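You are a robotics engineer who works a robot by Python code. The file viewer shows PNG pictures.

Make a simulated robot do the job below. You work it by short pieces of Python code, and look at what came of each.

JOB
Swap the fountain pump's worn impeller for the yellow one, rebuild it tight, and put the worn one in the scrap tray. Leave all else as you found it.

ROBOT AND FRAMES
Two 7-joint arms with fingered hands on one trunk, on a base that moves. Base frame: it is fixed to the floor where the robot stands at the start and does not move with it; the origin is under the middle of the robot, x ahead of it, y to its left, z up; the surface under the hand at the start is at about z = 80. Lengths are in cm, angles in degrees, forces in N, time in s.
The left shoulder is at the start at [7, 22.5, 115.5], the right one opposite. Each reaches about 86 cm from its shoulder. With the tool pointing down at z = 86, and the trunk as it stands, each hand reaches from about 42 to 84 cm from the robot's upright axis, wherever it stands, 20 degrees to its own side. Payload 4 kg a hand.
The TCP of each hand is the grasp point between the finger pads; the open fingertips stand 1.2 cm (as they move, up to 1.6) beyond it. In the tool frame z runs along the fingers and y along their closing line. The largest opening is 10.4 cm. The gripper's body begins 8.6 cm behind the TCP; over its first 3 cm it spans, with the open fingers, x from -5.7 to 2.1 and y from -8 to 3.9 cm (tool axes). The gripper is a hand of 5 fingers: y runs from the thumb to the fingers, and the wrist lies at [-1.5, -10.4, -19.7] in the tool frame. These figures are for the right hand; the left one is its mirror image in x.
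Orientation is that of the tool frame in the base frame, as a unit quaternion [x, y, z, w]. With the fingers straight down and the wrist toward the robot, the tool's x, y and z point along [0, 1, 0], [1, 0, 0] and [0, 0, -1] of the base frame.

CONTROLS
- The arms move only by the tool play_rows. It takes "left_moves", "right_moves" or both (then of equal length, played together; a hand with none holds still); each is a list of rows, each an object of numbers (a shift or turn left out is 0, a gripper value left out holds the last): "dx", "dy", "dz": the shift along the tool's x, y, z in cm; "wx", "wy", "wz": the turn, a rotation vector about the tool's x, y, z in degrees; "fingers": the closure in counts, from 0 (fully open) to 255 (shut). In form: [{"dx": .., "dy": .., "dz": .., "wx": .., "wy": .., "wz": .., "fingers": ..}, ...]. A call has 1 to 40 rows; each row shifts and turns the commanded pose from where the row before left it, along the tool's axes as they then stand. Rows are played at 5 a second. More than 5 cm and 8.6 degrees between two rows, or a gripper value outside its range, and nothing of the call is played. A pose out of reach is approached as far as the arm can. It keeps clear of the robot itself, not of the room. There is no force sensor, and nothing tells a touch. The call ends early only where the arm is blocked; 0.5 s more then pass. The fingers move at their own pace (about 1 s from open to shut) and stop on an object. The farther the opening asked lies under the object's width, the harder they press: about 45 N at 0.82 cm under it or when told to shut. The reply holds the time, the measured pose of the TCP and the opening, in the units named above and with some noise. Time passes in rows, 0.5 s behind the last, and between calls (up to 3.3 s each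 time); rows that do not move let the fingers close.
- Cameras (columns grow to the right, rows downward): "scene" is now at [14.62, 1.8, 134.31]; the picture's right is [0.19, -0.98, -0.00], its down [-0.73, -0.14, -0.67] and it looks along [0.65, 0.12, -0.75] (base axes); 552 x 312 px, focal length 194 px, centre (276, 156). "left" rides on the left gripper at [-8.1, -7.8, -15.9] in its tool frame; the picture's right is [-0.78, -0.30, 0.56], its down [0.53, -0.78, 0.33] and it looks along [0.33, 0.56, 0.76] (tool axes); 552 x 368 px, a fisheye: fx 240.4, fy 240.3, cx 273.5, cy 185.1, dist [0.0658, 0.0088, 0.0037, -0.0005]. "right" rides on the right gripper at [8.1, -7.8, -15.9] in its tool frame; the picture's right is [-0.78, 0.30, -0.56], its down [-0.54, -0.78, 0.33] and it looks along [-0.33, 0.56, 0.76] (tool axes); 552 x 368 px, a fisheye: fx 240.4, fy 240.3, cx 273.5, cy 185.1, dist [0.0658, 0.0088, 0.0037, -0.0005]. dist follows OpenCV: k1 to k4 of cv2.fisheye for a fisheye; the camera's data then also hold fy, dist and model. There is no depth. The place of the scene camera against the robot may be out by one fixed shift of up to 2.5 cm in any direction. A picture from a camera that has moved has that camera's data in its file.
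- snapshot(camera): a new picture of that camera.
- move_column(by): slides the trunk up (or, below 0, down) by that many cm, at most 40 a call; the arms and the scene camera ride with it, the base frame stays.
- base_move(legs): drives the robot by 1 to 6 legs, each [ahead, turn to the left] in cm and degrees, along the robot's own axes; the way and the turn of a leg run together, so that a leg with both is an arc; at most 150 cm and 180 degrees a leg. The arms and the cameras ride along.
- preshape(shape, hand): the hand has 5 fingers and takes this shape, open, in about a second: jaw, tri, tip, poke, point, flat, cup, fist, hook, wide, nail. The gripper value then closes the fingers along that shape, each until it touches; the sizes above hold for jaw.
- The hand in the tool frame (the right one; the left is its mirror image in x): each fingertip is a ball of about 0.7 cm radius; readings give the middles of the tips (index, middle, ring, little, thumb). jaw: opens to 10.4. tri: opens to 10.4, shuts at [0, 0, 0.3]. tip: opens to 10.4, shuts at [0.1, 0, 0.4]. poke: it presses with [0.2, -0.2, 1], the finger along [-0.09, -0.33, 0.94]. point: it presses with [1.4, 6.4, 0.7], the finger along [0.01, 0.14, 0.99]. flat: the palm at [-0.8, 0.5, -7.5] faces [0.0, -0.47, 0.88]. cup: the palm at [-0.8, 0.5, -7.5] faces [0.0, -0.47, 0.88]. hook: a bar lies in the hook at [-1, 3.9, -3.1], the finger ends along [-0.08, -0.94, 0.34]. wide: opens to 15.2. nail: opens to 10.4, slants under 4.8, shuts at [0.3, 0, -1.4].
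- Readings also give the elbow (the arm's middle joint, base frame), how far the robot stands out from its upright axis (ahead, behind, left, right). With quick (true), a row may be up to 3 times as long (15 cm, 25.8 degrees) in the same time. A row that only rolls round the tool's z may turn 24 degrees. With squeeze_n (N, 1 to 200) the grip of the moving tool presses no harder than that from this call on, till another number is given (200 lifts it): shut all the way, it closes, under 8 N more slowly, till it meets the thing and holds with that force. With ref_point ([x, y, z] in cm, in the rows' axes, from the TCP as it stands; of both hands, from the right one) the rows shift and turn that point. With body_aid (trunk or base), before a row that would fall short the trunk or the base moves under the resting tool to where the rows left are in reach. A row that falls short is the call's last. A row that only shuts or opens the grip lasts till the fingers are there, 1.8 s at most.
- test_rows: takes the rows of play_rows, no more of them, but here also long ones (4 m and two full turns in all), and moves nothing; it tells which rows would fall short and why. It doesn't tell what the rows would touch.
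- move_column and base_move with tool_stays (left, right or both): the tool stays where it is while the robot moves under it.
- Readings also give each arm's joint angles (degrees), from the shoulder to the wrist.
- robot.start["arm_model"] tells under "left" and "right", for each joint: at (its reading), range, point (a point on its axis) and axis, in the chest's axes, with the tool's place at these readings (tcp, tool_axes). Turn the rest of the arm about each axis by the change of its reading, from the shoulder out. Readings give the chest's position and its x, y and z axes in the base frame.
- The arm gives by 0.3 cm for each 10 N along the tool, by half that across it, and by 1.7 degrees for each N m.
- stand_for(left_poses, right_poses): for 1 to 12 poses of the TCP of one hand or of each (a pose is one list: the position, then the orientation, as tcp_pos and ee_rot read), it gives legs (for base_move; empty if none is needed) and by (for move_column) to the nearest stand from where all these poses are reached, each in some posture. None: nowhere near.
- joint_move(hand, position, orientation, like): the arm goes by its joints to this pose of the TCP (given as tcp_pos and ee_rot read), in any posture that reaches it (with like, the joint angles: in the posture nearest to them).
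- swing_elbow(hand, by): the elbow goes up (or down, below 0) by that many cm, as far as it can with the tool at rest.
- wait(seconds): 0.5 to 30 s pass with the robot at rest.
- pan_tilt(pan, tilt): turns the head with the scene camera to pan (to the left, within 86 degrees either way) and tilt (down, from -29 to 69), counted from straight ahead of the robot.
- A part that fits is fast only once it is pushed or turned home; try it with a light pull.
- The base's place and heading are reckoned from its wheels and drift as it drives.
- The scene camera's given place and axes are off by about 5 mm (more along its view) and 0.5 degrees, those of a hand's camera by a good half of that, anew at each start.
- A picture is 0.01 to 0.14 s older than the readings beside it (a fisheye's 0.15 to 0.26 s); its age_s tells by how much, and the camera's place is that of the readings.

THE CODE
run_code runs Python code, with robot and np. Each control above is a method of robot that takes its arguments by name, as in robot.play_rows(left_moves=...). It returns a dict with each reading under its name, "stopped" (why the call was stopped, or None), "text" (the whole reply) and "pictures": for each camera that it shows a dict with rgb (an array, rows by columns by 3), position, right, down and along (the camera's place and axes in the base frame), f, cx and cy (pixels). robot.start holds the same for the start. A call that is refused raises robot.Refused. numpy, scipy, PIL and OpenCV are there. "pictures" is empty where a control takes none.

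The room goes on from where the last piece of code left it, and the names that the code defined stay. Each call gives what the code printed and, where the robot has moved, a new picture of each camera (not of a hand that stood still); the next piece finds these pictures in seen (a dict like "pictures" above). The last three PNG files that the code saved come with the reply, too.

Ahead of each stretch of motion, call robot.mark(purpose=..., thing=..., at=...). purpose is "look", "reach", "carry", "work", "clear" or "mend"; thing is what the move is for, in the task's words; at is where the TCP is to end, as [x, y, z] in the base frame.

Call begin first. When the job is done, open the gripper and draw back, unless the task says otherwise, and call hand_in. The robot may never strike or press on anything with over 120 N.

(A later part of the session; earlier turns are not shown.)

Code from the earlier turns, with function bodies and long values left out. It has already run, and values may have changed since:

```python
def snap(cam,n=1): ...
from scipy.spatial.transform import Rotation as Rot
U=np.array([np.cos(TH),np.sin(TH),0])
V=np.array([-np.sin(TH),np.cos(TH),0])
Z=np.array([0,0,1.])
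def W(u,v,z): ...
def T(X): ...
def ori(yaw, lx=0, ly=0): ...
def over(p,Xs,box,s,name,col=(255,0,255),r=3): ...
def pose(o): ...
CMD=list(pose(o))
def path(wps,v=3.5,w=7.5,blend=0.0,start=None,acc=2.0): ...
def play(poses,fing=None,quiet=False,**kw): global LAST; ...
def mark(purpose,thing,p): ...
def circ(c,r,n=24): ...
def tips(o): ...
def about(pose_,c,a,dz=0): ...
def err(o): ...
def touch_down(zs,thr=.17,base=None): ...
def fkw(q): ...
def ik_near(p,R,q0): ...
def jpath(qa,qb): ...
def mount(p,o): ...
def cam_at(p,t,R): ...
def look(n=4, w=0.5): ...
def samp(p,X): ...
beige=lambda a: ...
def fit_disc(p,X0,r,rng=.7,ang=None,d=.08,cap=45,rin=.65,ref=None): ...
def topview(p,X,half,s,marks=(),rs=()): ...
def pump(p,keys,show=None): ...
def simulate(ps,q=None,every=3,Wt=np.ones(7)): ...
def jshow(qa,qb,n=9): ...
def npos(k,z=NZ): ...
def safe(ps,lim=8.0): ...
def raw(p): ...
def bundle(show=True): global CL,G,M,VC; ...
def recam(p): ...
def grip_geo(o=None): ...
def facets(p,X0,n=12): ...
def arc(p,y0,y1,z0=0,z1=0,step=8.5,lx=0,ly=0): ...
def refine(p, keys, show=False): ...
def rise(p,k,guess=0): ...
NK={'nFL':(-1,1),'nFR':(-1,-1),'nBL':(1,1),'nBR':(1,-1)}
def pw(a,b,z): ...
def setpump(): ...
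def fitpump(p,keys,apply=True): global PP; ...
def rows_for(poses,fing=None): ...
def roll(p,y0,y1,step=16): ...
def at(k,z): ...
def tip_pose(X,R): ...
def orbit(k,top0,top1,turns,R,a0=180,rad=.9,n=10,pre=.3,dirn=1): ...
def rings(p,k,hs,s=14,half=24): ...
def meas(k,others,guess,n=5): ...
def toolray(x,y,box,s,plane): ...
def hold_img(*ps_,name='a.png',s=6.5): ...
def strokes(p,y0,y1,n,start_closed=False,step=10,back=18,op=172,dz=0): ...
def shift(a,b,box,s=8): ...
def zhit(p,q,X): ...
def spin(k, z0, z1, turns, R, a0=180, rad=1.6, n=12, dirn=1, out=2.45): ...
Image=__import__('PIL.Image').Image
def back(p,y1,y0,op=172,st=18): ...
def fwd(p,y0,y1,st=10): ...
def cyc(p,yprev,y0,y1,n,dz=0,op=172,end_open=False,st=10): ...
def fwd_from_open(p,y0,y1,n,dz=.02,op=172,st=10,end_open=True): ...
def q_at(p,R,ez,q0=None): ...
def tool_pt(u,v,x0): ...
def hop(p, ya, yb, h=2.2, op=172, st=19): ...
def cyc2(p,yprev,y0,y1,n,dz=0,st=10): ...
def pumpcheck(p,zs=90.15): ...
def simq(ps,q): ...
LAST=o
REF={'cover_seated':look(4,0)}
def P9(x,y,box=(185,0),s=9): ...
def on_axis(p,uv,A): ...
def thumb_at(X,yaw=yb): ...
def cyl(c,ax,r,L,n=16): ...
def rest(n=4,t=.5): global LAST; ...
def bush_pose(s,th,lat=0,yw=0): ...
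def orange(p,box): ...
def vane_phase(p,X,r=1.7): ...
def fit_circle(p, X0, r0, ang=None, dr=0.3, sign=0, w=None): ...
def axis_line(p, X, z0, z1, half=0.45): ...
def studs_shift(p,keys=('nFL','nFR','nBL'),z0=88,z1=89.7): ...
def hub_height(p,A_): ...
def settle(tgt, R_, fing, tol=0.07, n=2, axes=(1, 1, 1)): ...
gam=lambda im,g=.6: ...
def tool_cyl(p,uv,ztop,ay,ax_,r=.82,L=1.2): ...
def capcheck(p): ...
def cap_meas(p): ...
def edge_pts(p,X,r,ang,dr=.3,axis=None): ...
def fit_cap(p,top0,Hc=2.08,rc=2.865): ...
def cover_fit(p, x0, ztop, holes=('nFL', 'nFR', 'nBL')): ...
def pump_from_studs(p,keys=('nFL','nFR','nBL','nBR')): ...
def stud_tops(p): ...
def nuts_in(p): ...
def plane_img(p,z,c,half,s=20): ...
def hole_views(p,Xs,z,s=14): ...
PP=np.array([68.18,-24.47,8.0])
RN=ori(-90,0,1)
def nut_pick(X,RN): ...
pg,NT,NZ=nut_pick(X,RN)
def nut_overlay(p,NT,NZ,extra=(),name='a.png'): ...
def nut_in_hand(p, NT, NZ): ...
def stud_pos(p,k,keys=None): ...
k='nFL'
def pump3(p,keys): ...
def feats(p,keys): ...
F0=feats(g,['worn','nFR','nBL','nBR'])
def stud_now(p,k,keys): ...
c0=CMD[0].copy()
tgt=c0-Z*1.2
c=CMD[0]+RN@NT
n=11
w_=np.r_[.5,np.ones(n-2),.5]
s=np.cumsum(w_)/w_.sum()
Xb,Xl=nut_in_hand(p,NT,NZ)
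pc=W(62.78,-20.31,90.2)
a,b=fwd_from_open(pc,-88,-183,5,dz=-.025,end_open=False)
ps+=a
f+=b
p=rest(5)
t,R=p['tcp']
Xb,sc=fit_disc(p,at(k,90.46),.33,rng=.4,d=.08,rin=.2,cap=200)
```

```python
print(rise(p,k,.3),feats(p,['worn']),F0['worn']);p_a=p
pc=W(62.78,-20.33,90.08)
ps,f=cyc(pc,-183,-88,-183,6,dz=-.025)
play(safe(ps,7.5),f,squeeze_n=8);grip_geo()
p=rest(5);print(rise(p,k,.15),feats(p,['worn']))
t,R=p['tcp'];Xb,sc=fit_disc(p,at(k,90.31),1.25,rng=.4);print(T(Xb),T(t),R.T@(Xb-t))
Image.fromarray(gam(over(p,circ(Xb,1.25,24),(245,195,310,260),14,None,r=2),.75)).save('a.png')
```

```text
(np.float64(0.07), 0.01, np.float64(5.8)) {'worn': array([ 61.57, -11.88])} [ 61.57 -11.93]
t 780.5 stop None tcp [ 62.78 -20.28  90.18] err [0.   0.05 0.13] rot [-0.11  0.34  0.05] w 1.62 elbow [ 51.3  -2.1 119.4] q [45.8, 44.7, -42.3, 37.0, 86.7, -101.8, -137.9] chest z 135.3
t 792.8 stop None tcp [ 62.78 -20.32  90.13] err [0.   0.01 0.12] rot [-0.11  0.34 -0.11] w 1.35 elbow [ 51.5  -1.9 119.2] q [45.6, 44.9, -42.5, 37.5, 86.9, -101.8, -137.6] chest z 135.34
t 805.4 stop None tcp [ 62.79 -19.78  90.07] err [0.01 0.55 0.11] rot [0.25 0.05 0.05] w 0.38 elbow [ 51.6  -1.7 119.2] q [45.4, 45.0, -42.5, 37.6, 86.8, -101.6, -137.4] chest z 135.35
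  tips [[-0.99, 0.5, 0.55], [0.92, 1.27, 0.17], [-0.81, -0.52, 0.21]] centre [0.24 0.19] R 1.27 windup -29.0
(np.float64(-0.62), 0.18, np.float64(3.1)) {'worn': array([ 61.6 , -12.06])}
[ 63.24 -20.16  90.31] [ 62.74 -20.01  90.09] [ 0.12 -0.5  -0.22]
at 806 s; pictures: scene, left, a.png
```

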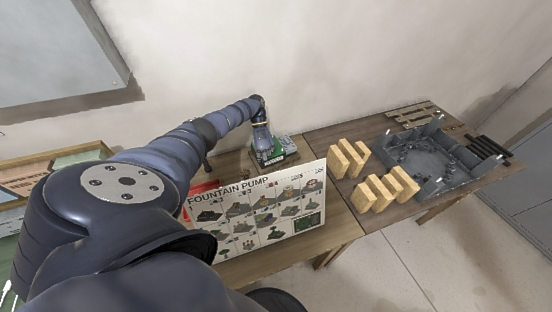

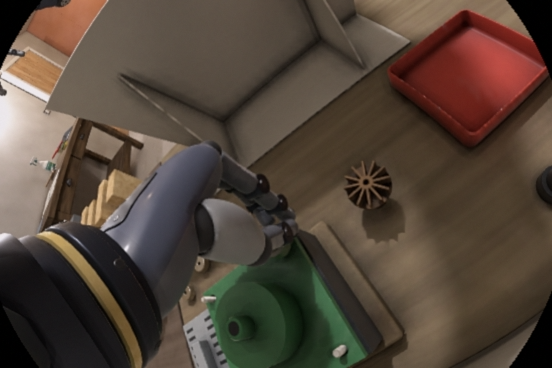

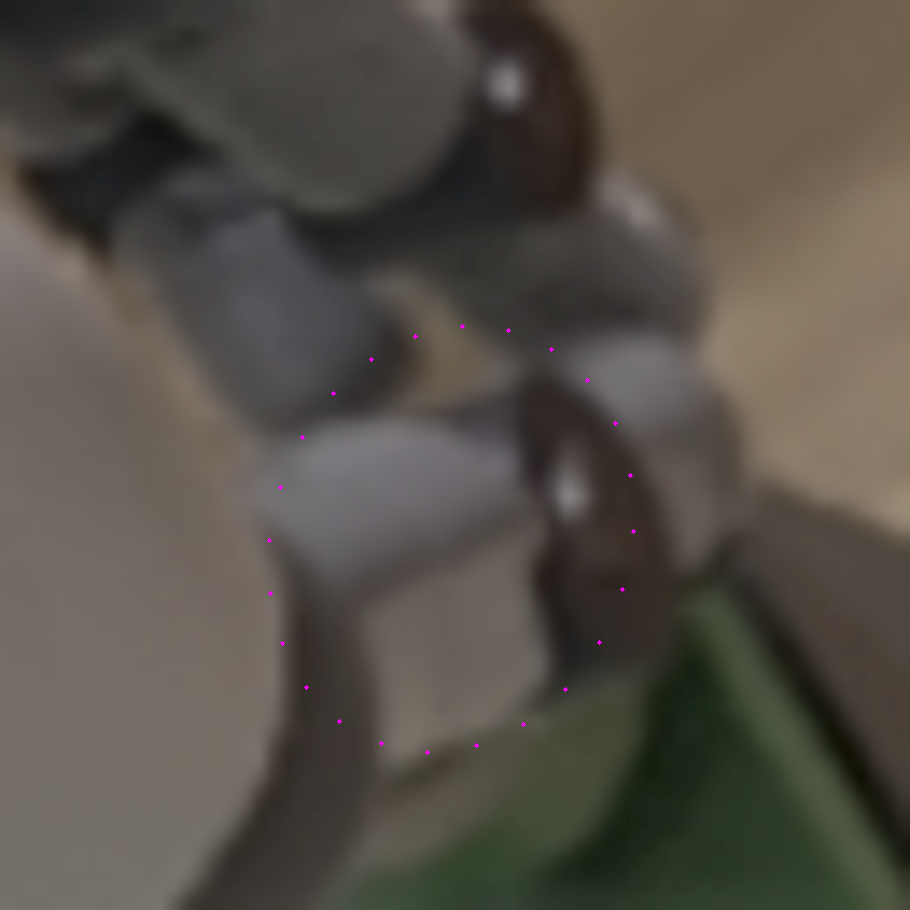

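```python
p_b=p
A=np.array(over(p_a,[],(170,190,420,368),4,None,r=2));B=np.array(over(p_b,[],(170,190,420,368),4,None,r=2))
Image.fromarray(gam(np.vstack([A,B]),.7)).save('a.png')
```

```text
at 806 s; pictures: a.png
```

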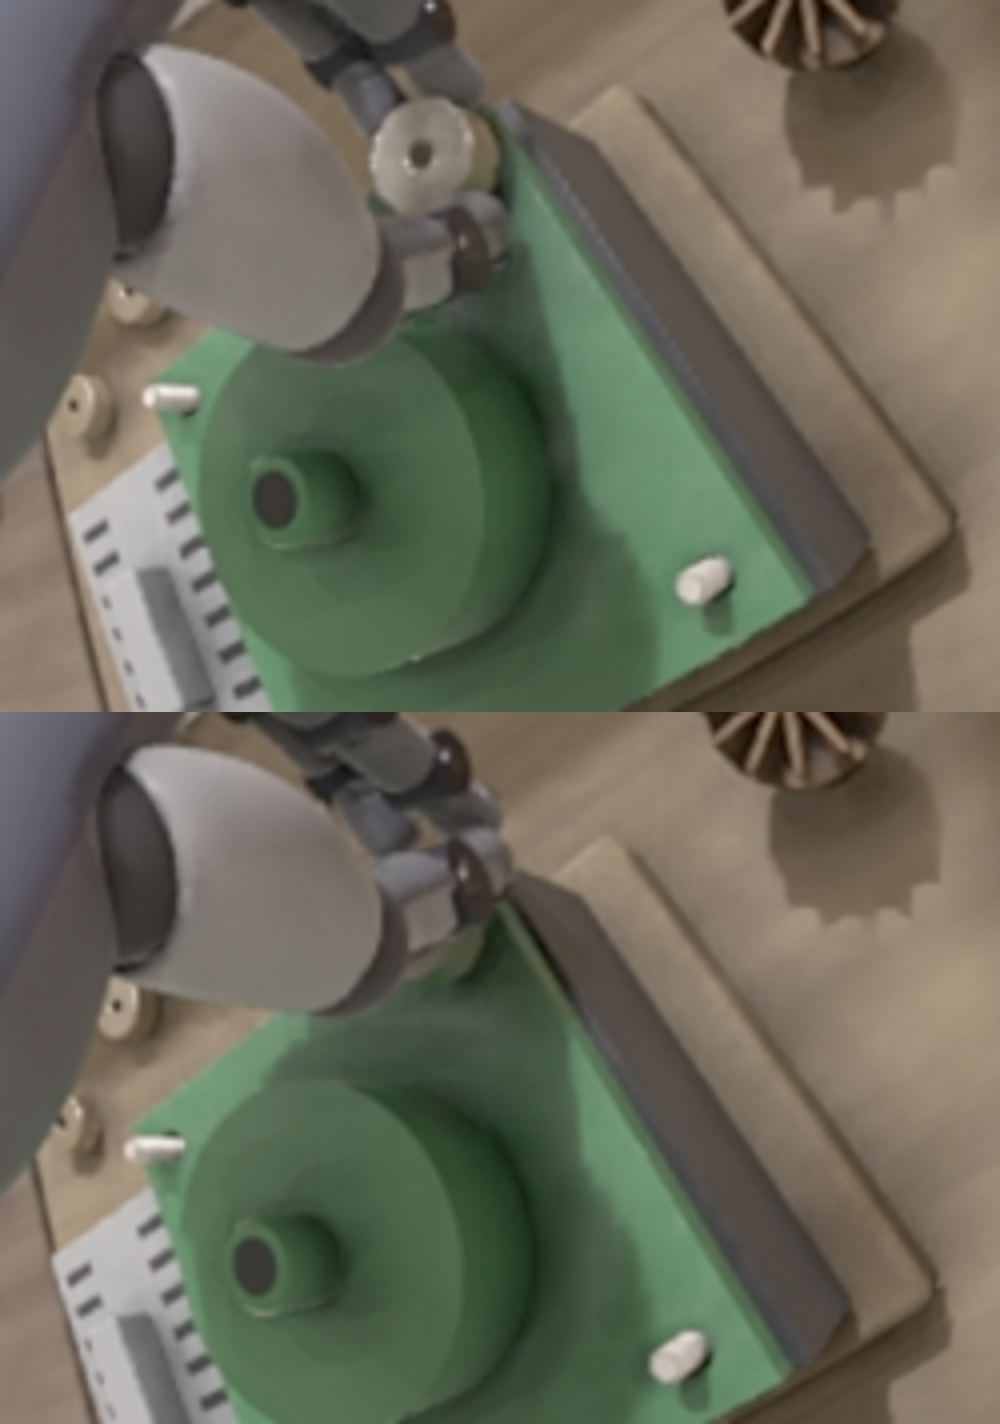

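```python
def pump_now(p,g):
    out={}
    Xs,sc=fit_disc(p,pw(0,0,92.8)+g,.55,rng=1.0,d=.08,rin=.3,cap=60);out['spig']=T(Xs)
    for kk in ('nBL','nFR'):
        X,sc=fit_disc(p,at(kk,90.1)+g,.28,rng=.5,d=.08,rin=.2,cap=60);out[kk]=T(X)
    return out
for p_,g in ((p_a,0*U),(p_b,U*.9)):
    print(pump_now(p_,g),feats(p_,['worn','nBR','nBL']))
print(PP,{kk:T(M[kk]) for kk in NK})
ims=[topview(p_,pw(0,0,90.1),9,45,[at(kk,90.1) for kk in NK],[.3,1.25]) for p_ in (p_a,p_b)]
Image.fromarray(gam(np.hstack(ims),.7)).save('a.png')
```

```text
{'spig': array([ 68.35, -24.42,  92.8 ]), 'nBL': array([ 72.34, -18.87,  90.1 ]), 'nFR': array([ 64.19, -29.71,  90.1 ])} {'worn': array([ 61.57, -11.88]), 'nBR': array([ 59.17, -43.08]), 'nBL': array([ 56.1, -38.7])}
{'spig': array([ 69.09, -25.08,  92.8 ]), 'nBL': array([ 73.1 , -19.19,  90.1 ]), 'nFR': array([ 64.96, -29.78,  90.1 ])} {'worn': array([ 61.6 , -12.06]), 'nBR': array([ 59.05, -43.45]), 'nBL': array([ 56.02, -38.88])}
[ 68.18 -24.47   8.  ] {'nFL': array([ 62.75, -20.38,  90.19]), 'nFR': array([ 64.09, -29.9 ,  90.19]), 'nBL': array([ 72.27, -19.04,  90.19]), 'nBR': array([ 73.61, -28.56,  90.19])}
at 806 s; pictures: a.png
```

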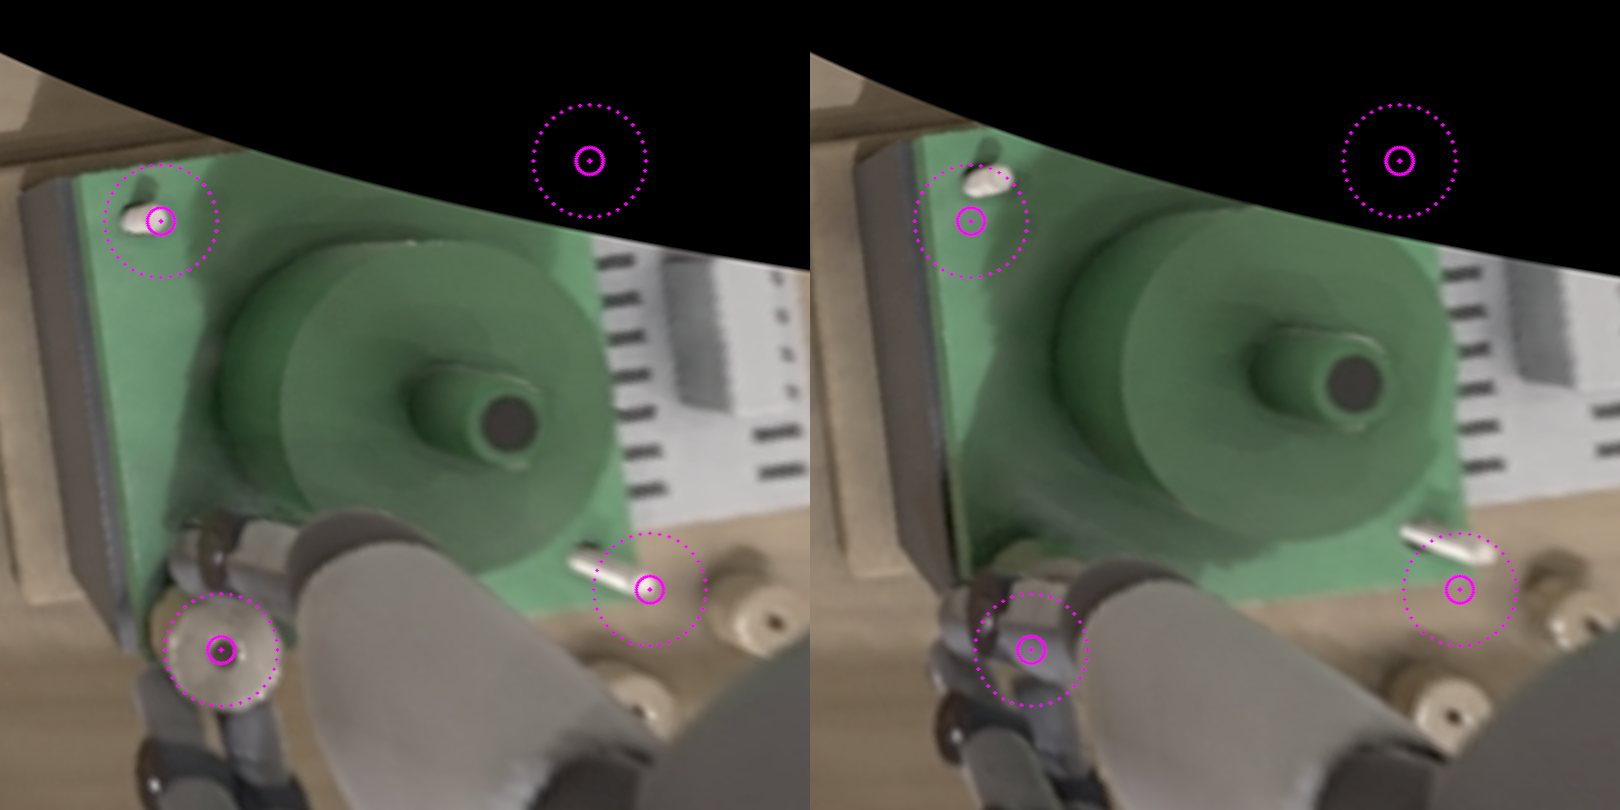

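```python
mark('mend','front-left nut: let go after the slip',CMD[0])
play([(CMD[0].copy(),CMD[1].copy())],[150],squeeze_n=8)
p=rest(6);p_c=p;grip_geo()
print(pump_now(p,U*.9-V*.4),feats(p,['worn','nBR','nBL']))
Xb,sc=fit_disc(p,W(63.55,-20.8,90.3),1.25,rng=.6);print(T(Xb),sc)
Image.fromarray(gam(over(p,circ(Xb,1.25,24),(235,195,325,285),10,None,r=2),.7)).save('a.png')
Image.fromarray(gam(over(p,[],(170,190,420,368),4,None,r=2),.7)).save('b.png')
```

```text
t 807.3 stop None tcp [ 62.77 -20.58  90.18] err [-0.01 -0.25  0.23] rot [-0.02 -0.16  0.05] w 4.24 elbow [ 51.6  -2.  119.1] q [45.9, 44.6, -42.6, 37.3, 86.6, -101.5, -137.4] chest z 135.2
  tips [[-0.87, 2.78, 0.46], [0.85, 2.88, 0.43], [-0.01, -2.95, 0.32]] centre [0.15 0.  ] R 2.96 windup 0.0
{'spig': array([ 69.18, -25.14,  92.8 ]), 'nBL': array([ 73.22, -19.55,  90.1 ]), 'nFR': array([ 64.89, -30.29,  90.1 ])} {'worn': array([ 61.57, -11.95]), 'nBR': array([ 59.08, -43.35]), 'nBL': array([ 56.12, -38.96])}
[ 63.67 -20.85  90.3 ] 5.112681301189
at 808 s; pictures: scene, left, a.png, b.png
```

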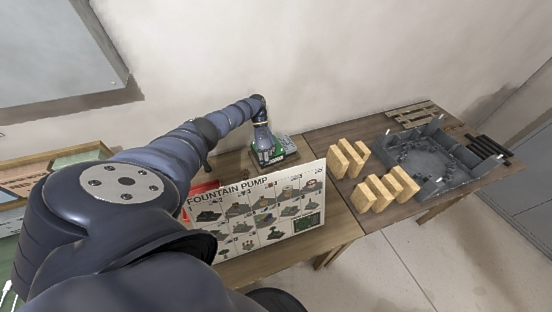

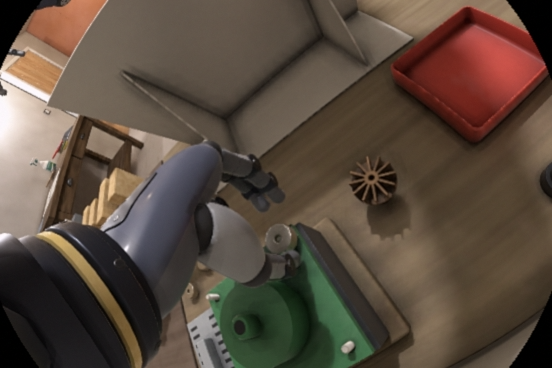

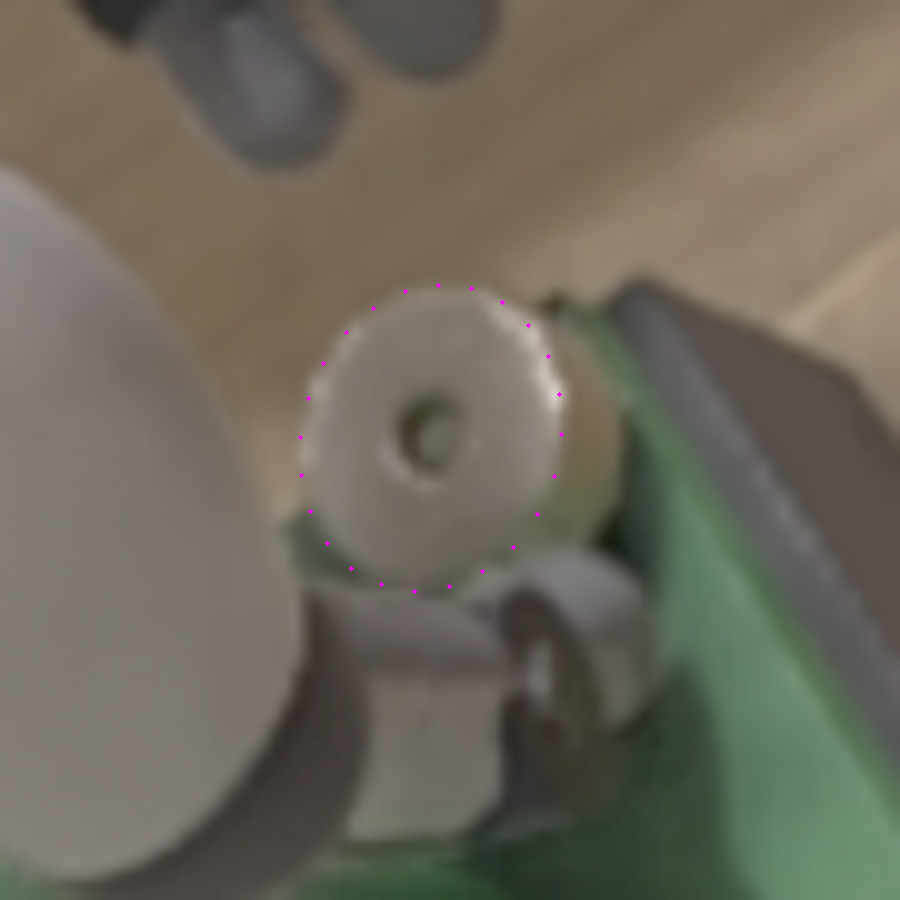

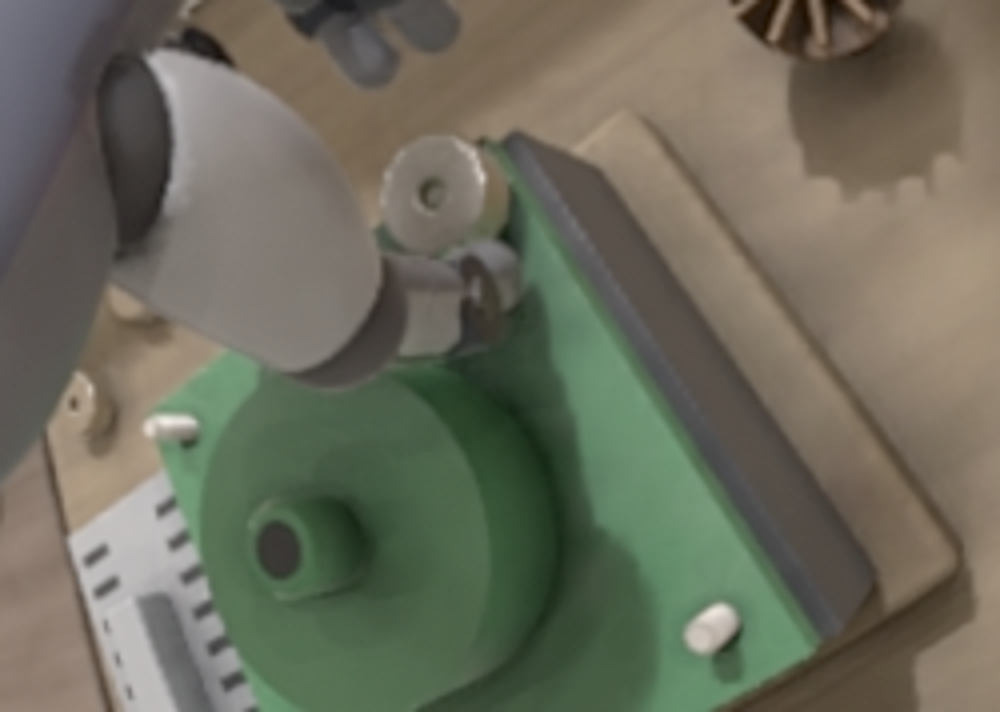

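```python
PP=np.array([69.02,-25.07,8.0]);setpump();print(T(M[k]))
LOG=[]
def geo(o=None):
    o=o or LAST;F=np.array(o['left_fingertips'])[[0,1,4]]
    A=2*(F[1:,:2]-F[0,:2]);b=(F[1:,:2]**2).sum(1)-(F[0,:2]**2).sum();cc=np.linalg.solve(A,b)
    d=(F[0,:2]+F[1,:2])/2-F[2,:2];t,R=pose(o)
    return dict(cc=cc,r=np.linalg.norm(F[0,:2]-cc),wu=np.degrees(np.arctan2(-d[0],d[1])),X=t+R@np.r_[cc,0],e=t-CMD[0],w=o['left_gripper_width'],F=F,rz=np.degrees(Rot.from_matrix(R@CMD[1].T).as_rotvec())[2])
def show(tag,g): print(tag,'cc',g['cc'].round(2),'r %.2f wu %.0f w %.2f rz %.1f'%(g['r'],g['wu'],g['w'],g['rz']),'X',T(g['X']),'e',T(g['e']),'thumb',g['F'][2,:2])
def regrip(pc,ya,yb,opened=False,op=172,hopit=False):
    p0=CMD[0].copy()
    if hopit:
        ps,f=hop(pc,ya,yb);ps[0]=(p0,CMD[1].copy())
    else:
        b=roll(pc,ya,yb,18);n=len(b)
        ps=[(p0,CMD[1].copy())]+[(p0+(pc-p0)*min(1,(i+1)/2),R) for i,(q,R) in enumerate(b)];f=[op]*len(ps)
    if opened: ps=ps[1:];f=f[1:]
    return ps+[(pc,ori(yb))],f+[255]
def turn(c,a,st=10,dz=0):
    n=int(np.ceil(abs(a)/st))+1;w_=np.r_[.5,np.ones(n-2),.5];s=np.cumsum(w_)/w_.sum()
    return [about((CMD[0],CMD[1]),c,a*t,dz*t) for t in s]
pc=W(63.66,-20.8,90.02)
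mark('work','screw the front-left nut down',pc)
ps,f=regrip(pc,-183,-88,opened=True);f[0]=150;f[1]=160
play(safe(ps,7.5),f,quiet=True,squeeze_n=8);g=geo();show('grip',g)
p=rest(4);Xb,sc=fit_disc(p,at(k,90.33),1.25,rng=.5);print('cam',T(Xb),p['tcp'][1].T@(Xb-p['tcp'][0]),facets(p,Xb));show('grip',geo())
Image.fromarray(gam(over(p,circ(Xb,1.25,24),(245,195,310,260),14,None,r=2),.75)).save('a.png')
```

```text
[ 63.59 -20.98  90.19]
Traceback (most recent call last):
  File "code212", line 24, in <module>
    play(safe(ps,7.5),f,quiet=True,squeeze_n=8);g=geo();show('grip',g)
    ~~~~^^^^^^^^^^^^^^^^^^^^^^^^^^^^^^^^^^^^^^^
  File "code10", line 52, in play
    o=robot.play_rows(left_moves=rows_for(poses[i:i+40],f),**kw);LAST=o
Refused: row 2 steps farther than a row can; nothing moved
at 808 s; pictures: scene
```

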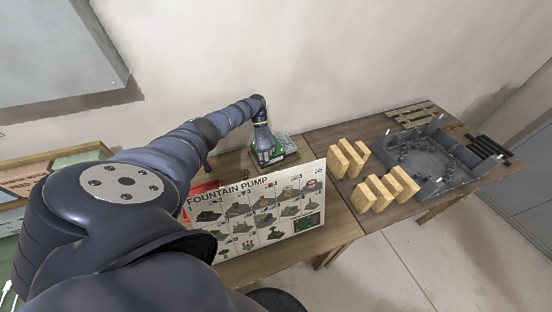

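```python
def regrip(pc,ya,yb,opened=False,op=172,hopit=False):
    p0=CMD[0].copy()
    if hopit:
        ps,f=hop(pc,ya,yb);ps[0]=(p0,CMD[1].copy())
    else:
        sg=np.sign(yb-ya);m=int(np.ceil((abs(yb-ya)-16)/17));ys=np.r_[np.linspace(ya+8*sg,yb-8*sg,m+1),yb]
        ps=[(p0,CMD[1].copy())]+[(pc,ori(y)) for y in ys];f=[op]*len(ps)
    if opened: ps=ps[1:];f=f[1:]
    return ps+[(pc,ori(yb))],f+[255]
ps,f=regrip(pc,-183,-88,opened=True);f[0]=150;f[1]=160
play(safe(ps,7.5),f,quiet=True,squeeze_n=8);g=geo();show('grip',g)
p=rest(4);Xb,sc=fit_disc(p,at(k,90.33),1.25,rng=.5);print('cam',T(Xb),p['tcp'][1].T@(Xb-p['tcp'][0]),facets(p,Xb));show('grip',geo())
Image.fromarray(gam(over(p,circ(Xb,1.25,24),(245,195,310,260),14,None,r=2),.75)).save('a.png')
```

```text
grip cc [ 0.38 -0.16] r 1.85 wu 0 w 1.74 rz 0.0 X [ 63.79 -20.86  90.04] e [-0.25 -0.23  0.02] thumb [ 0.01 -1.97]
cam [ 63.61 -20.99  90.33] [ 0.2 -0.  -0.3] (array([ 63.61, -20.99,  90.33]), np.float64(12.2), np.float64(0.016))
grip cc [ 0.32 -0.08] r 1.75 wu -1 w 1.69 rz -0.1 X [ 63.73 -20.91  90.03] e [-0.25 -0.2   0.01] thumb [-0.08 -1.79]
at 811 s; pictures: scene, left, a.png
```

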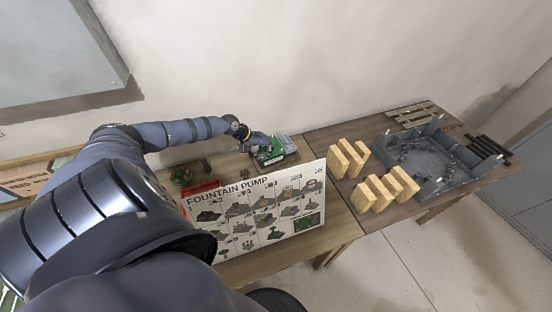

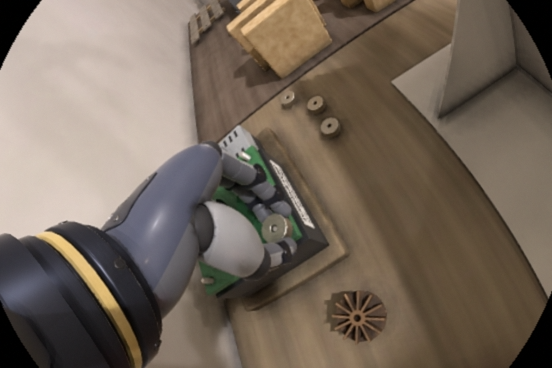

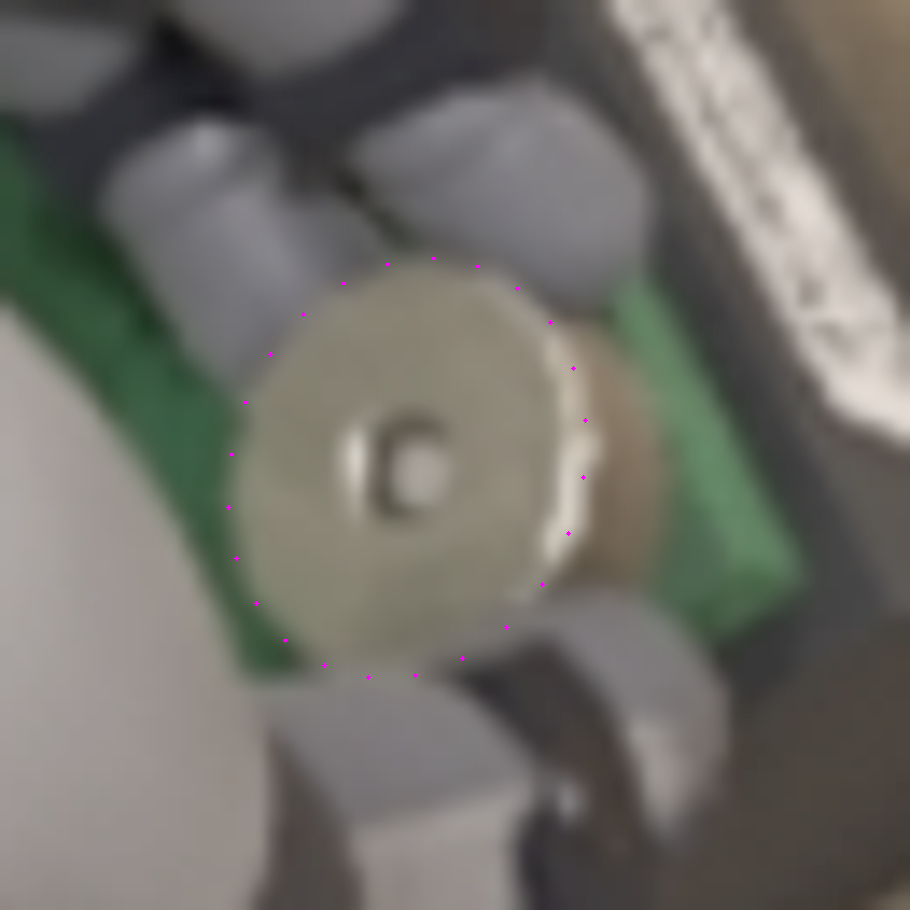

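```python
ps=roll(CMD[0].copy(),-88,-183,10)
play(safe(ps,7.5),255,quiet=True,squeeze_n=8);show('end',geo())
p=rest(4);Xb,sc=fit_disc(p,at(k,90.31),1.25,rng=.5);print('cam',T(Xb),p['tcp'][1].T@(Xb-p['tcp'][0]),facets(p,Xb));show('end',geo())
print(pump_now(p,0*U),feats(p,['worn','nBR','nBL']))
Image.fromarray(gam(over(p,circ(Xb,1.25,24),(245,195,310,260),14,None,r=2),.75)).save('a.png')
```

```text
end cc [ 0.28 -0.15] r 1.77 wu -2 w 1.74 rz -0.3 X [ 63.79 -20.86  90.07] e [-0.    0.23  0.05] thumb [-0.1  -1.88]
cam [ 63.73 -20.68  90.31] [ 0.11 -0.08 -0.24] (array([ 63.73, -20.68,  90.31]), np.float64(12.9), np.float64(0.008))
end cc [ 0.28 -0.15] r 1.77 wu -2 w 1.74 rz -0.3 X [ 63.79 -20.86  90.07] e [-0.    0.23  0.05] thumb [-0.1  -1.88]
{'spig': array([ 69.21, -24.99,  92.8 ]), 'nBL': array([ 73.16, -19.07,  90.1 ]), 'nFR': array([ 65.09, -29.85,  90.1 ])} {'worn': array([ 61.61, -11.86]), 'nBR': array([ 59.  , -43.22]), 'nBL': array([ 55.58, -38.29])}
at 814 s; pictures: scene, left, a.png
```

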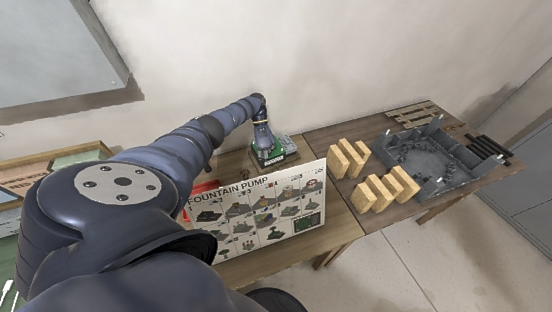

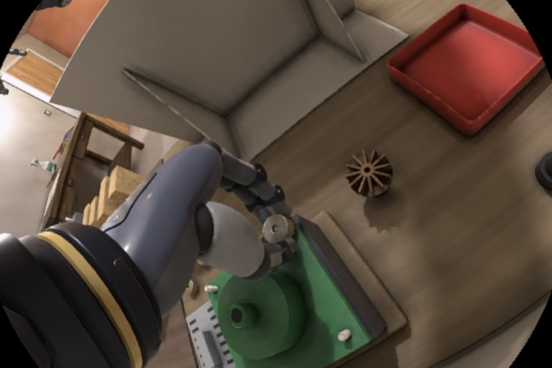

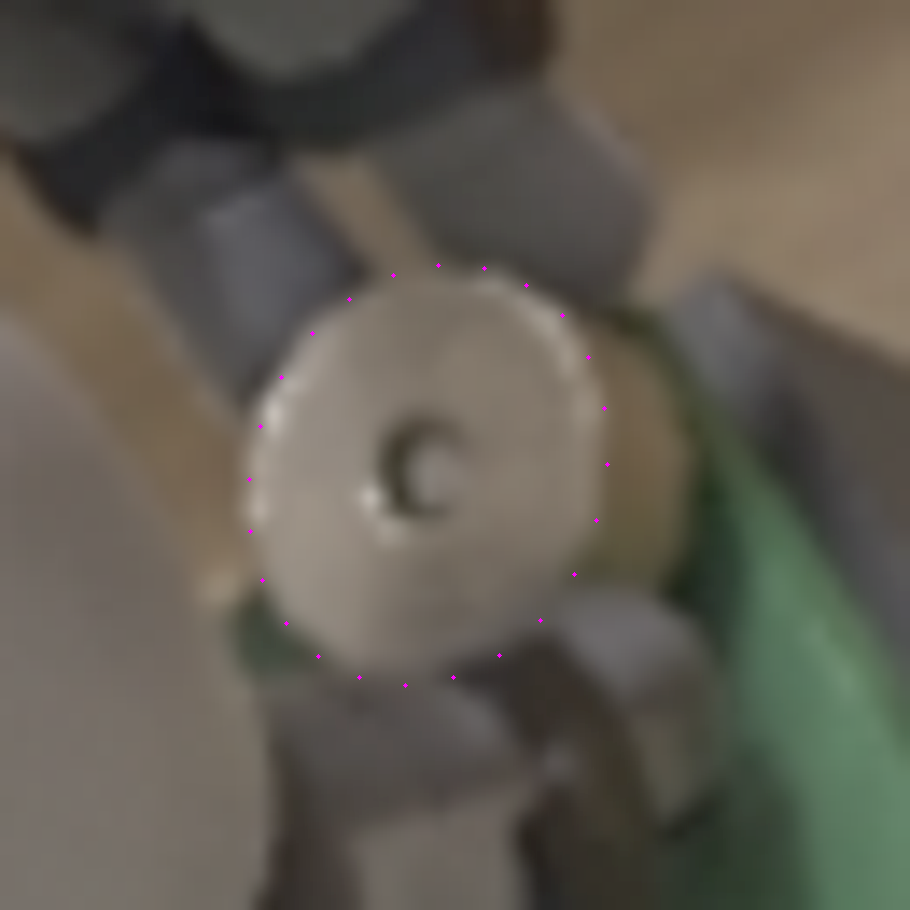

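```python
CC0=np.array([.13,-.08])
def nutX(o=None):
    o=o or LAST;g=geo(o);t,R=pose(o);d=np.r_[g['cc']-CC0,0];g['d']=d;g['N']=t+R@d;return g
def flat(x): return np.r_[x[:2],0]
def clipn(x,m): n=np.linalg.norm(x);return x*min(1,m/max(n,1e-9))
def stroke_rows(g,S,y0,y1,z,st=10):
    # turn from y0 to y1 so that the nut's axis stays where it is
    Xt=g['N']+clipn(flat(S['home']-g['N']),.1);n=int(np.ceil(abs(y1-y0)/st))+1;w_=np.r_[.5,np.ones(n-2),.5];s=np.cumsum(w_)/w_.sum();ps=[]
    c0=CMD[0].copy();ca=c0+ori(y0)@g['d'];cb=Xt-S['e1']
    for t in s:
        R=ori(y0+(y1-y0)*t);q=ca+(cb-ca)*t-R@g['d'];q[2]=c0[2]+(z-c0[2])*t;ps.append((q,R))
    return ps
def stroke(S,parts=1,lim=-9):
    y0,y1=S['y0'],S['y1'];g=nutX();z=S['zc']
    Cs=flat(g['N']-S['e0'])+Z*z
    ps,f=regrip(Cs,S['yaw'],y0,hopit=S.get('hop',False));play(safe(ps,7.5),f,quiet=True,squeeze_n=S.get('sq',8));S['yaw']=y0
    g=nutX();S['e0']+=.5*(flat(g['e'])-S['e0']);show(' grip',g)
    if g['w']<1.4 or abs(g['d'][0])>.42: print('POOR GRIP');return False
    ps=stroke_rows(g,S,y0,y1,z-.02);safe(ps,7.5);ch=np.array_split(np.arange(len(ps)),parts)
    for c_ in ch:
        play([ps[i] for i in c_],255,quiet=True);g=nutX();y=yaw_of(CMD[1],y0);S['sum']+=S['yaw']-y;S['yaw']=y;show('  %4.0f'%S['sum'],g)
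        if g['wu']<lim or g['w']<1.3: print('RESISTS');return False
    S['e1']+=.5*(flat(g['e'])-S['e1']);S['zc']=max(S['zc']-.025,89.92);return True
def yaw_of(R,near):
    y=np.degrees(np.arctan2(R[:,1]@V,R[:,1]@U));return y+360*round((near-45-y)/360)
print(yaw_of(CMD[1],-88))
vec=lambda a,b:a*U+b*V
S=dict(y0=-88,y1=-183,yaw=-183,zc=90.0,e0=vec(-.25,-.22),e1=vec(0,.2),home=W(63.72,-20.75,90),sum=1130.)
for i in range(2):
    if not stroke(S): break
def check(k,z,name='a.png'):
    snap('left',2);p=look(4,0);Xb,sc=fit_disc(p,at(k,z),1.25,rng=.6);print('cam',T(Xb),p['tcp'][1].T@(Xb-p['tcp'][0]))
    Image.fromarray(gam(over(p,[],(245,195,310,260),14,None,r=2),.75)).save(name);return p
p=check(k,90.26);print(pump_now(p,0*U),feats(p,['worn','nBR']))
```

```text
-182.99999999999997
 grip cc [-0.17  0.06] r 1.74 wu -2 w 1.74 rz 0.1 X [ 63.8  -20.81  90.23] e [-0.   -0.24  0.23] thumb [-0.05 -1.68]
  1225 cc [-0.33  0.  ] r 1.73 wu -5 w 1.87 rz -0.1 X [ 63.84 -20.82  89.99] e [0.   0.15 0.01] thumb [-0.26 -1.73]
 grip cc [0.27 0.07] r 1.75 wu 0 w 2.00 rz 0.1 X [ 64.04 -20.7   90.04] e [-0.13 -0.18  0.07] thumb [ 0.05 -1.66]
  1320 cc [0.24 0.07] r 1.73 wu -3 w 1.92 rz -0.3 X [ 63.82 -21.09  90.1 ] e [-0.06 -0.05  0.14] thumb [-0.09 -1.62]
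cam [ 63.76 -20.83  90.26] [-0.01  0.15 -0.16]
{'spig': array([ 69.14, -25.24,  92.8 ]), 'nBL': array([ 73.25, -19.37,  90.1 ]), 'nFR': array([ 64.79, -30.21,  90.1 ])} {'worn': array([ 61.79, -11.93]), 'nBR': array([ 58.68, -43.22])}
at 828 s; pictures: scene, a.png
```

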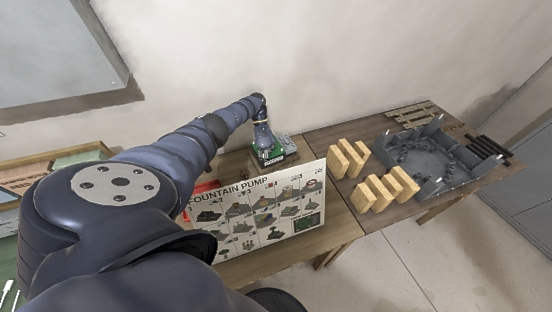

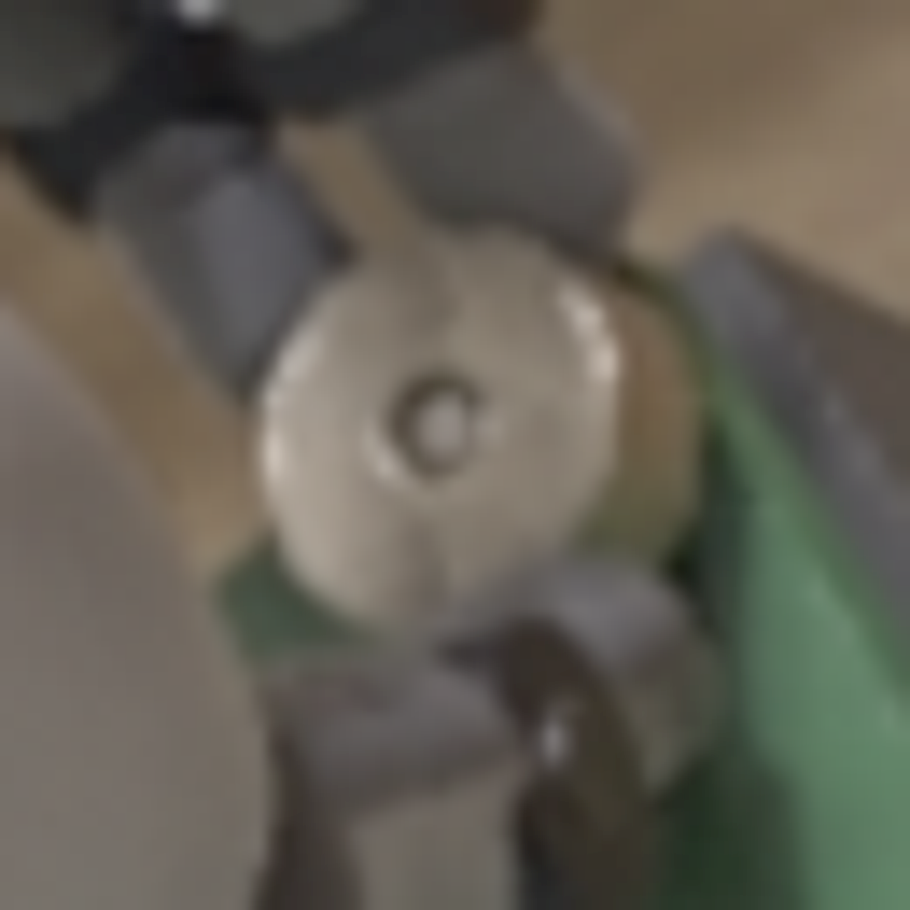

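```python
def stroke(S,parts=1,lim=-9):
    y0,y1=S['y0'],S['y1'];g=nutX();z=S['zc'];S['N']=S.get('N',g['N'])*.5+g['N']*.5
    Cs=flat(S['N']-S['e0'])+Z*z
    ps,f=regrip(Cs,S['yaw'],y0,hopit=S.get('hop',False));play(safe(ps,7.5),f,quiet=True,squeeze_n=S.get('sq',8));S['yaw']=y0
    g=nutX();S['e0']+=.3*(flat(g['e'])-S['e0']);S['N']+=.3*(g['N']-S['N']);show(' grip',g)
    if g['w']<1.4 or abs(g['d'][0])>.42: print('POOR GRIP');return False
    g['d']*=.7;g['N']=S['N']
    ps=stroke_rows(g,S,y0,y1,z-.02);safe(ps,7.5);ch=np.array_split(np.arange(len(ps)),parts)
    for c_ in ch:
        play([ps[i] for i in c_],255,quiet=True);g=nutX();y=yaw_of(CMD[1],y0);S['sum']+=S['yaw']-y;S['yaw']=y;show('  %4.0f'%S['sum'],g)
        if g['wu']<lim or g['w']<1.3: print('RESISTS');return False
    S['e1']+=.3*(flat(g['e'])-S['e1']);S['zc']=max(S['zc']-.025,89.92);return True
S['N']=W(63.82,-20.85,90);S['home']=S['N'].copy()
for i in range(3):
    if not stroke(S,2): break
p=check(k,90.2);print(feats(p,['worn','nBR']))
```

```text
grip cc [ 0.16 -0.  ] r 1.72 wu 1 w 1.64 rz 0.0 X [ 63.8  -20.72  90.11] e [-0.27 -0.03  0.16] thumb [ 0.02 -1.72]
  1372 cc [-0.09  0.  ] r 1.66 wu -1 w 1.69 rz 0.1 X [ 63.61 -20.7   90.12] e [-0.25  0.02  0.18] thumb [-0.13 -1.66]
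  1415 cc [0.03 0.02] r 1.72 wu 2 w 1.65 rz 0.4 X [ 63.66 -20.89  90.09] e [-0.23  0.03  0.16] thumb [ 0.04 -1.7 ]
 grip cc [0.01 0.02] r 1.73 wu 1 w 1.76 rz 0.0 X [ 63.76 -20.67  90.09] e [-0.09  0.01  0.17] thumb [ 0.02 -1.71]
  1467 cc [-0.17 -0.01] r 1.67 wu -2 w 1.73 rz -0.3 X [ 63.48 -20.75  90.01] e [-0.33 -0.05  0.1 ] thumb [-0.14 -1.68]
  1510 cc [-0.17 -0.05] r 1.70 wu -0 w 1.74 rz -0.2 X [ 63.66 -20.78  90.06] e [-0.3   0.02  0.16] thumb [-0.05 -1.74]
 grip cc [-0.01 -0.01] r 1.74 wu -1 w 1.83 rz 0.1 X [ 63.67 -20.88  90.04] e [-0.1  -0.27  0.12] thumb [ 0.02 -1.75]
  1562 cc [ 0.05 -0.08] r 1.72 wu -3 w 1.73 rz -0.1 X [ 63.73 -20.86  90.06] e [-0.23 -0.05  0.15] thumb [-0.13 -1.79]
  1605 cc [-0.1   0.01] r 1.71 wu -3 w 1.89 rz 0.2 X [ 63.66 -20.79  90.02] e [-0.23  0.07  0.12] thumb [-0.17 -1.7 ]
cam [ 63.64 -20.69  90.2 ] [-0.2   0.03 -0.18]
{'worn': array([ 61.71, -11.82]), 'nBR': array([ 59.8 , -42.78])}
at 850 s; pictures: scene, a.png
```

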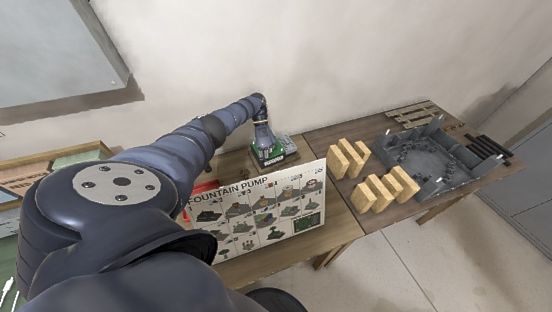

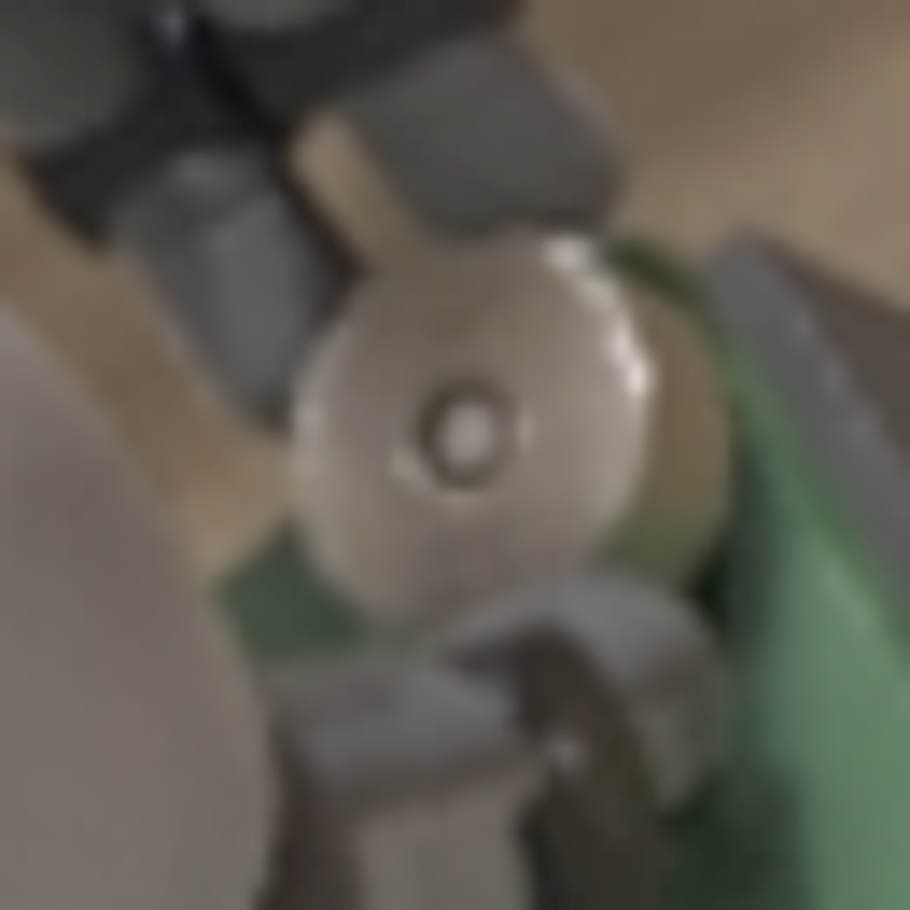

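```python
def nut_top(p,X0):
    X,sc=fit_disc(p,X0,1.25,rng=.6);return X,topview(p,X,2.0,110)
snap('left',1);p0=look(10,0);X0,im0=nut_top(p0,at(k,90.2));print(facets(p0,X0))
g=nutX();S['N']=S['N']*.5+g['N']*.5;Cs=flat(S['N']-S['e0'])+Z*S['zc']
ps,f=regrip(Cs,S['yaw'],-88);play(safe(ps,7.5),f,quiet=True,squeeze_n=8);S['yaw']=-88;g=nutX();show(' grip',g)
snap('left',2);p1=look(10,0);X1,im1=nut_top(p1,at(k,90.2));print(facets(p1,X1))
g['d']*=.7;g['N']=S['N'];ps=stroke_rows(g,S,-88,-183,S['zc']);print([round(yaw_of(R,-88),1) for q,R in ps])
play(ps[:5],255,quiet=True);g=nutX();show('  ',g);y=yaw_of(CMD[1],-88);S['sum']+=S['yaw']-y;S['yaw']=y
snap('left',2);p2=look(10,0);X2,im2=nut_top(p2,at(k,90.2));print(facets(p2,X2),y)
Image.fromarray(gam(np.hstack([im0,im1,im2]),.75)).save('a.png');rest_rows=ps[5:]
```

```text
(array([ 63.64, -20.69,  90.2 ]), np.float64(10.3), np.float64(0.001))
 grip cc [0.23 0.06] r 1.76 wu 1 w 1.83 rz -0.2 X [ 63.82 -20.77  90.25] e [-0.14 -0.15  0.33] thumb [ 0.03 -1.69]
(array([ 63.72, -20.87,  90.2 ]), np.float64(13.9), np.float64(0.007))
[np.float64(-92.8), np.float64(-102.2), np.float64(-111.8), np.float64(-121.2), np.float64(-130.8), np.float64(-140.2), np.float64(-149.8), np.float64(-159.2), np.float64(-168.8), np.float64(-178.2), np.float64(-183.0)]
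   cc [0.15 0.08] r 1.69 wu -2 w 1.77 rz -0.3 X [ 63.7 -20.8  90.2] e [-0.19 -0.02  0.28] thumb [-0.11 -1.58]
(array([ 63.6 , -20.77,  90.2 ]), np.float64(1.8), np.float64(0.013)) -130.75
at 856 s; pictures: scene, left, a.png
```

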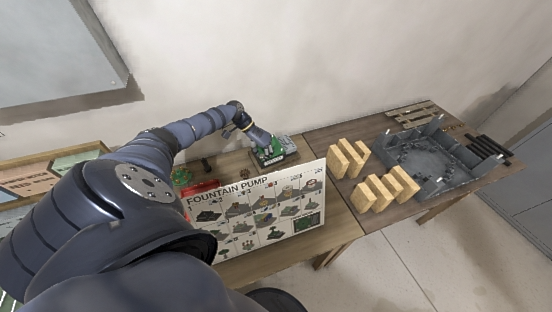

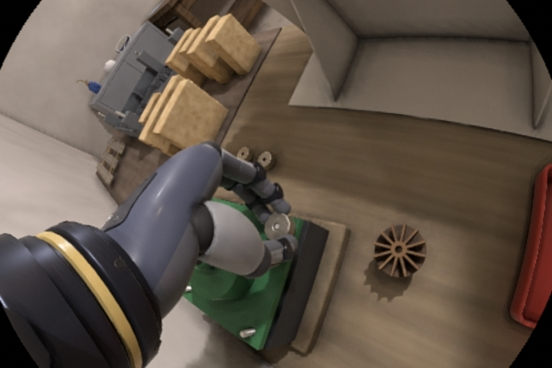

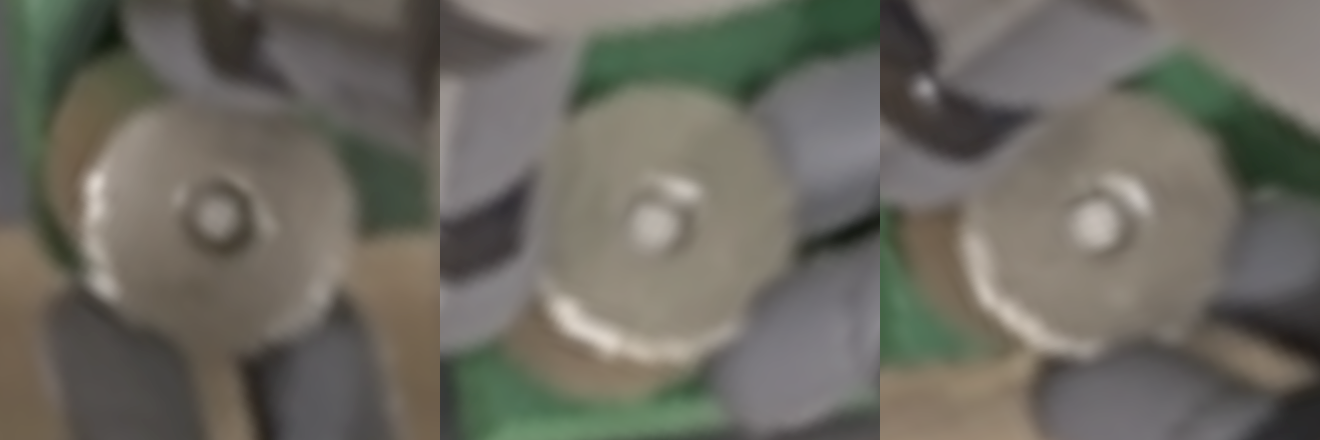

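```python
def fac(z=90.2,n=8):
    snap('left',2);p=look(n,0);g=nutX();X,im=nut_top(p,flat(g['N'])+Z*z);r=facets(p,X);return p,im,r
play(rest_rows,255,quiet=True);g=nutX();show('  ',g);y=yaw_of(CMD[1],-88);S['sum']+=S['yaw']-y;S['yaw']=y
p3,im3,r=fac();print(r,S['sum'],'expect',(1.8-52.25+15)%30-15)
Image.fromarray(gam(np.hstack([im0,im2,im3]),.75)).save('a.png')
```

```text
cc [0.2  0.15] r 1.76 wu -1 w 1.65 rz 0.1 X [ 63.59 -20.75  90.28] e [-0.2   0.2   0.36] thumb [-0.11 -1.58]
(array([ 63.56, -20.68,  90.2 ]), np.float64(9.0), np.float64(0.011)) 1700.0 expect 9.549999999999997
at 858 s; pictures: scene, left, a.png
```

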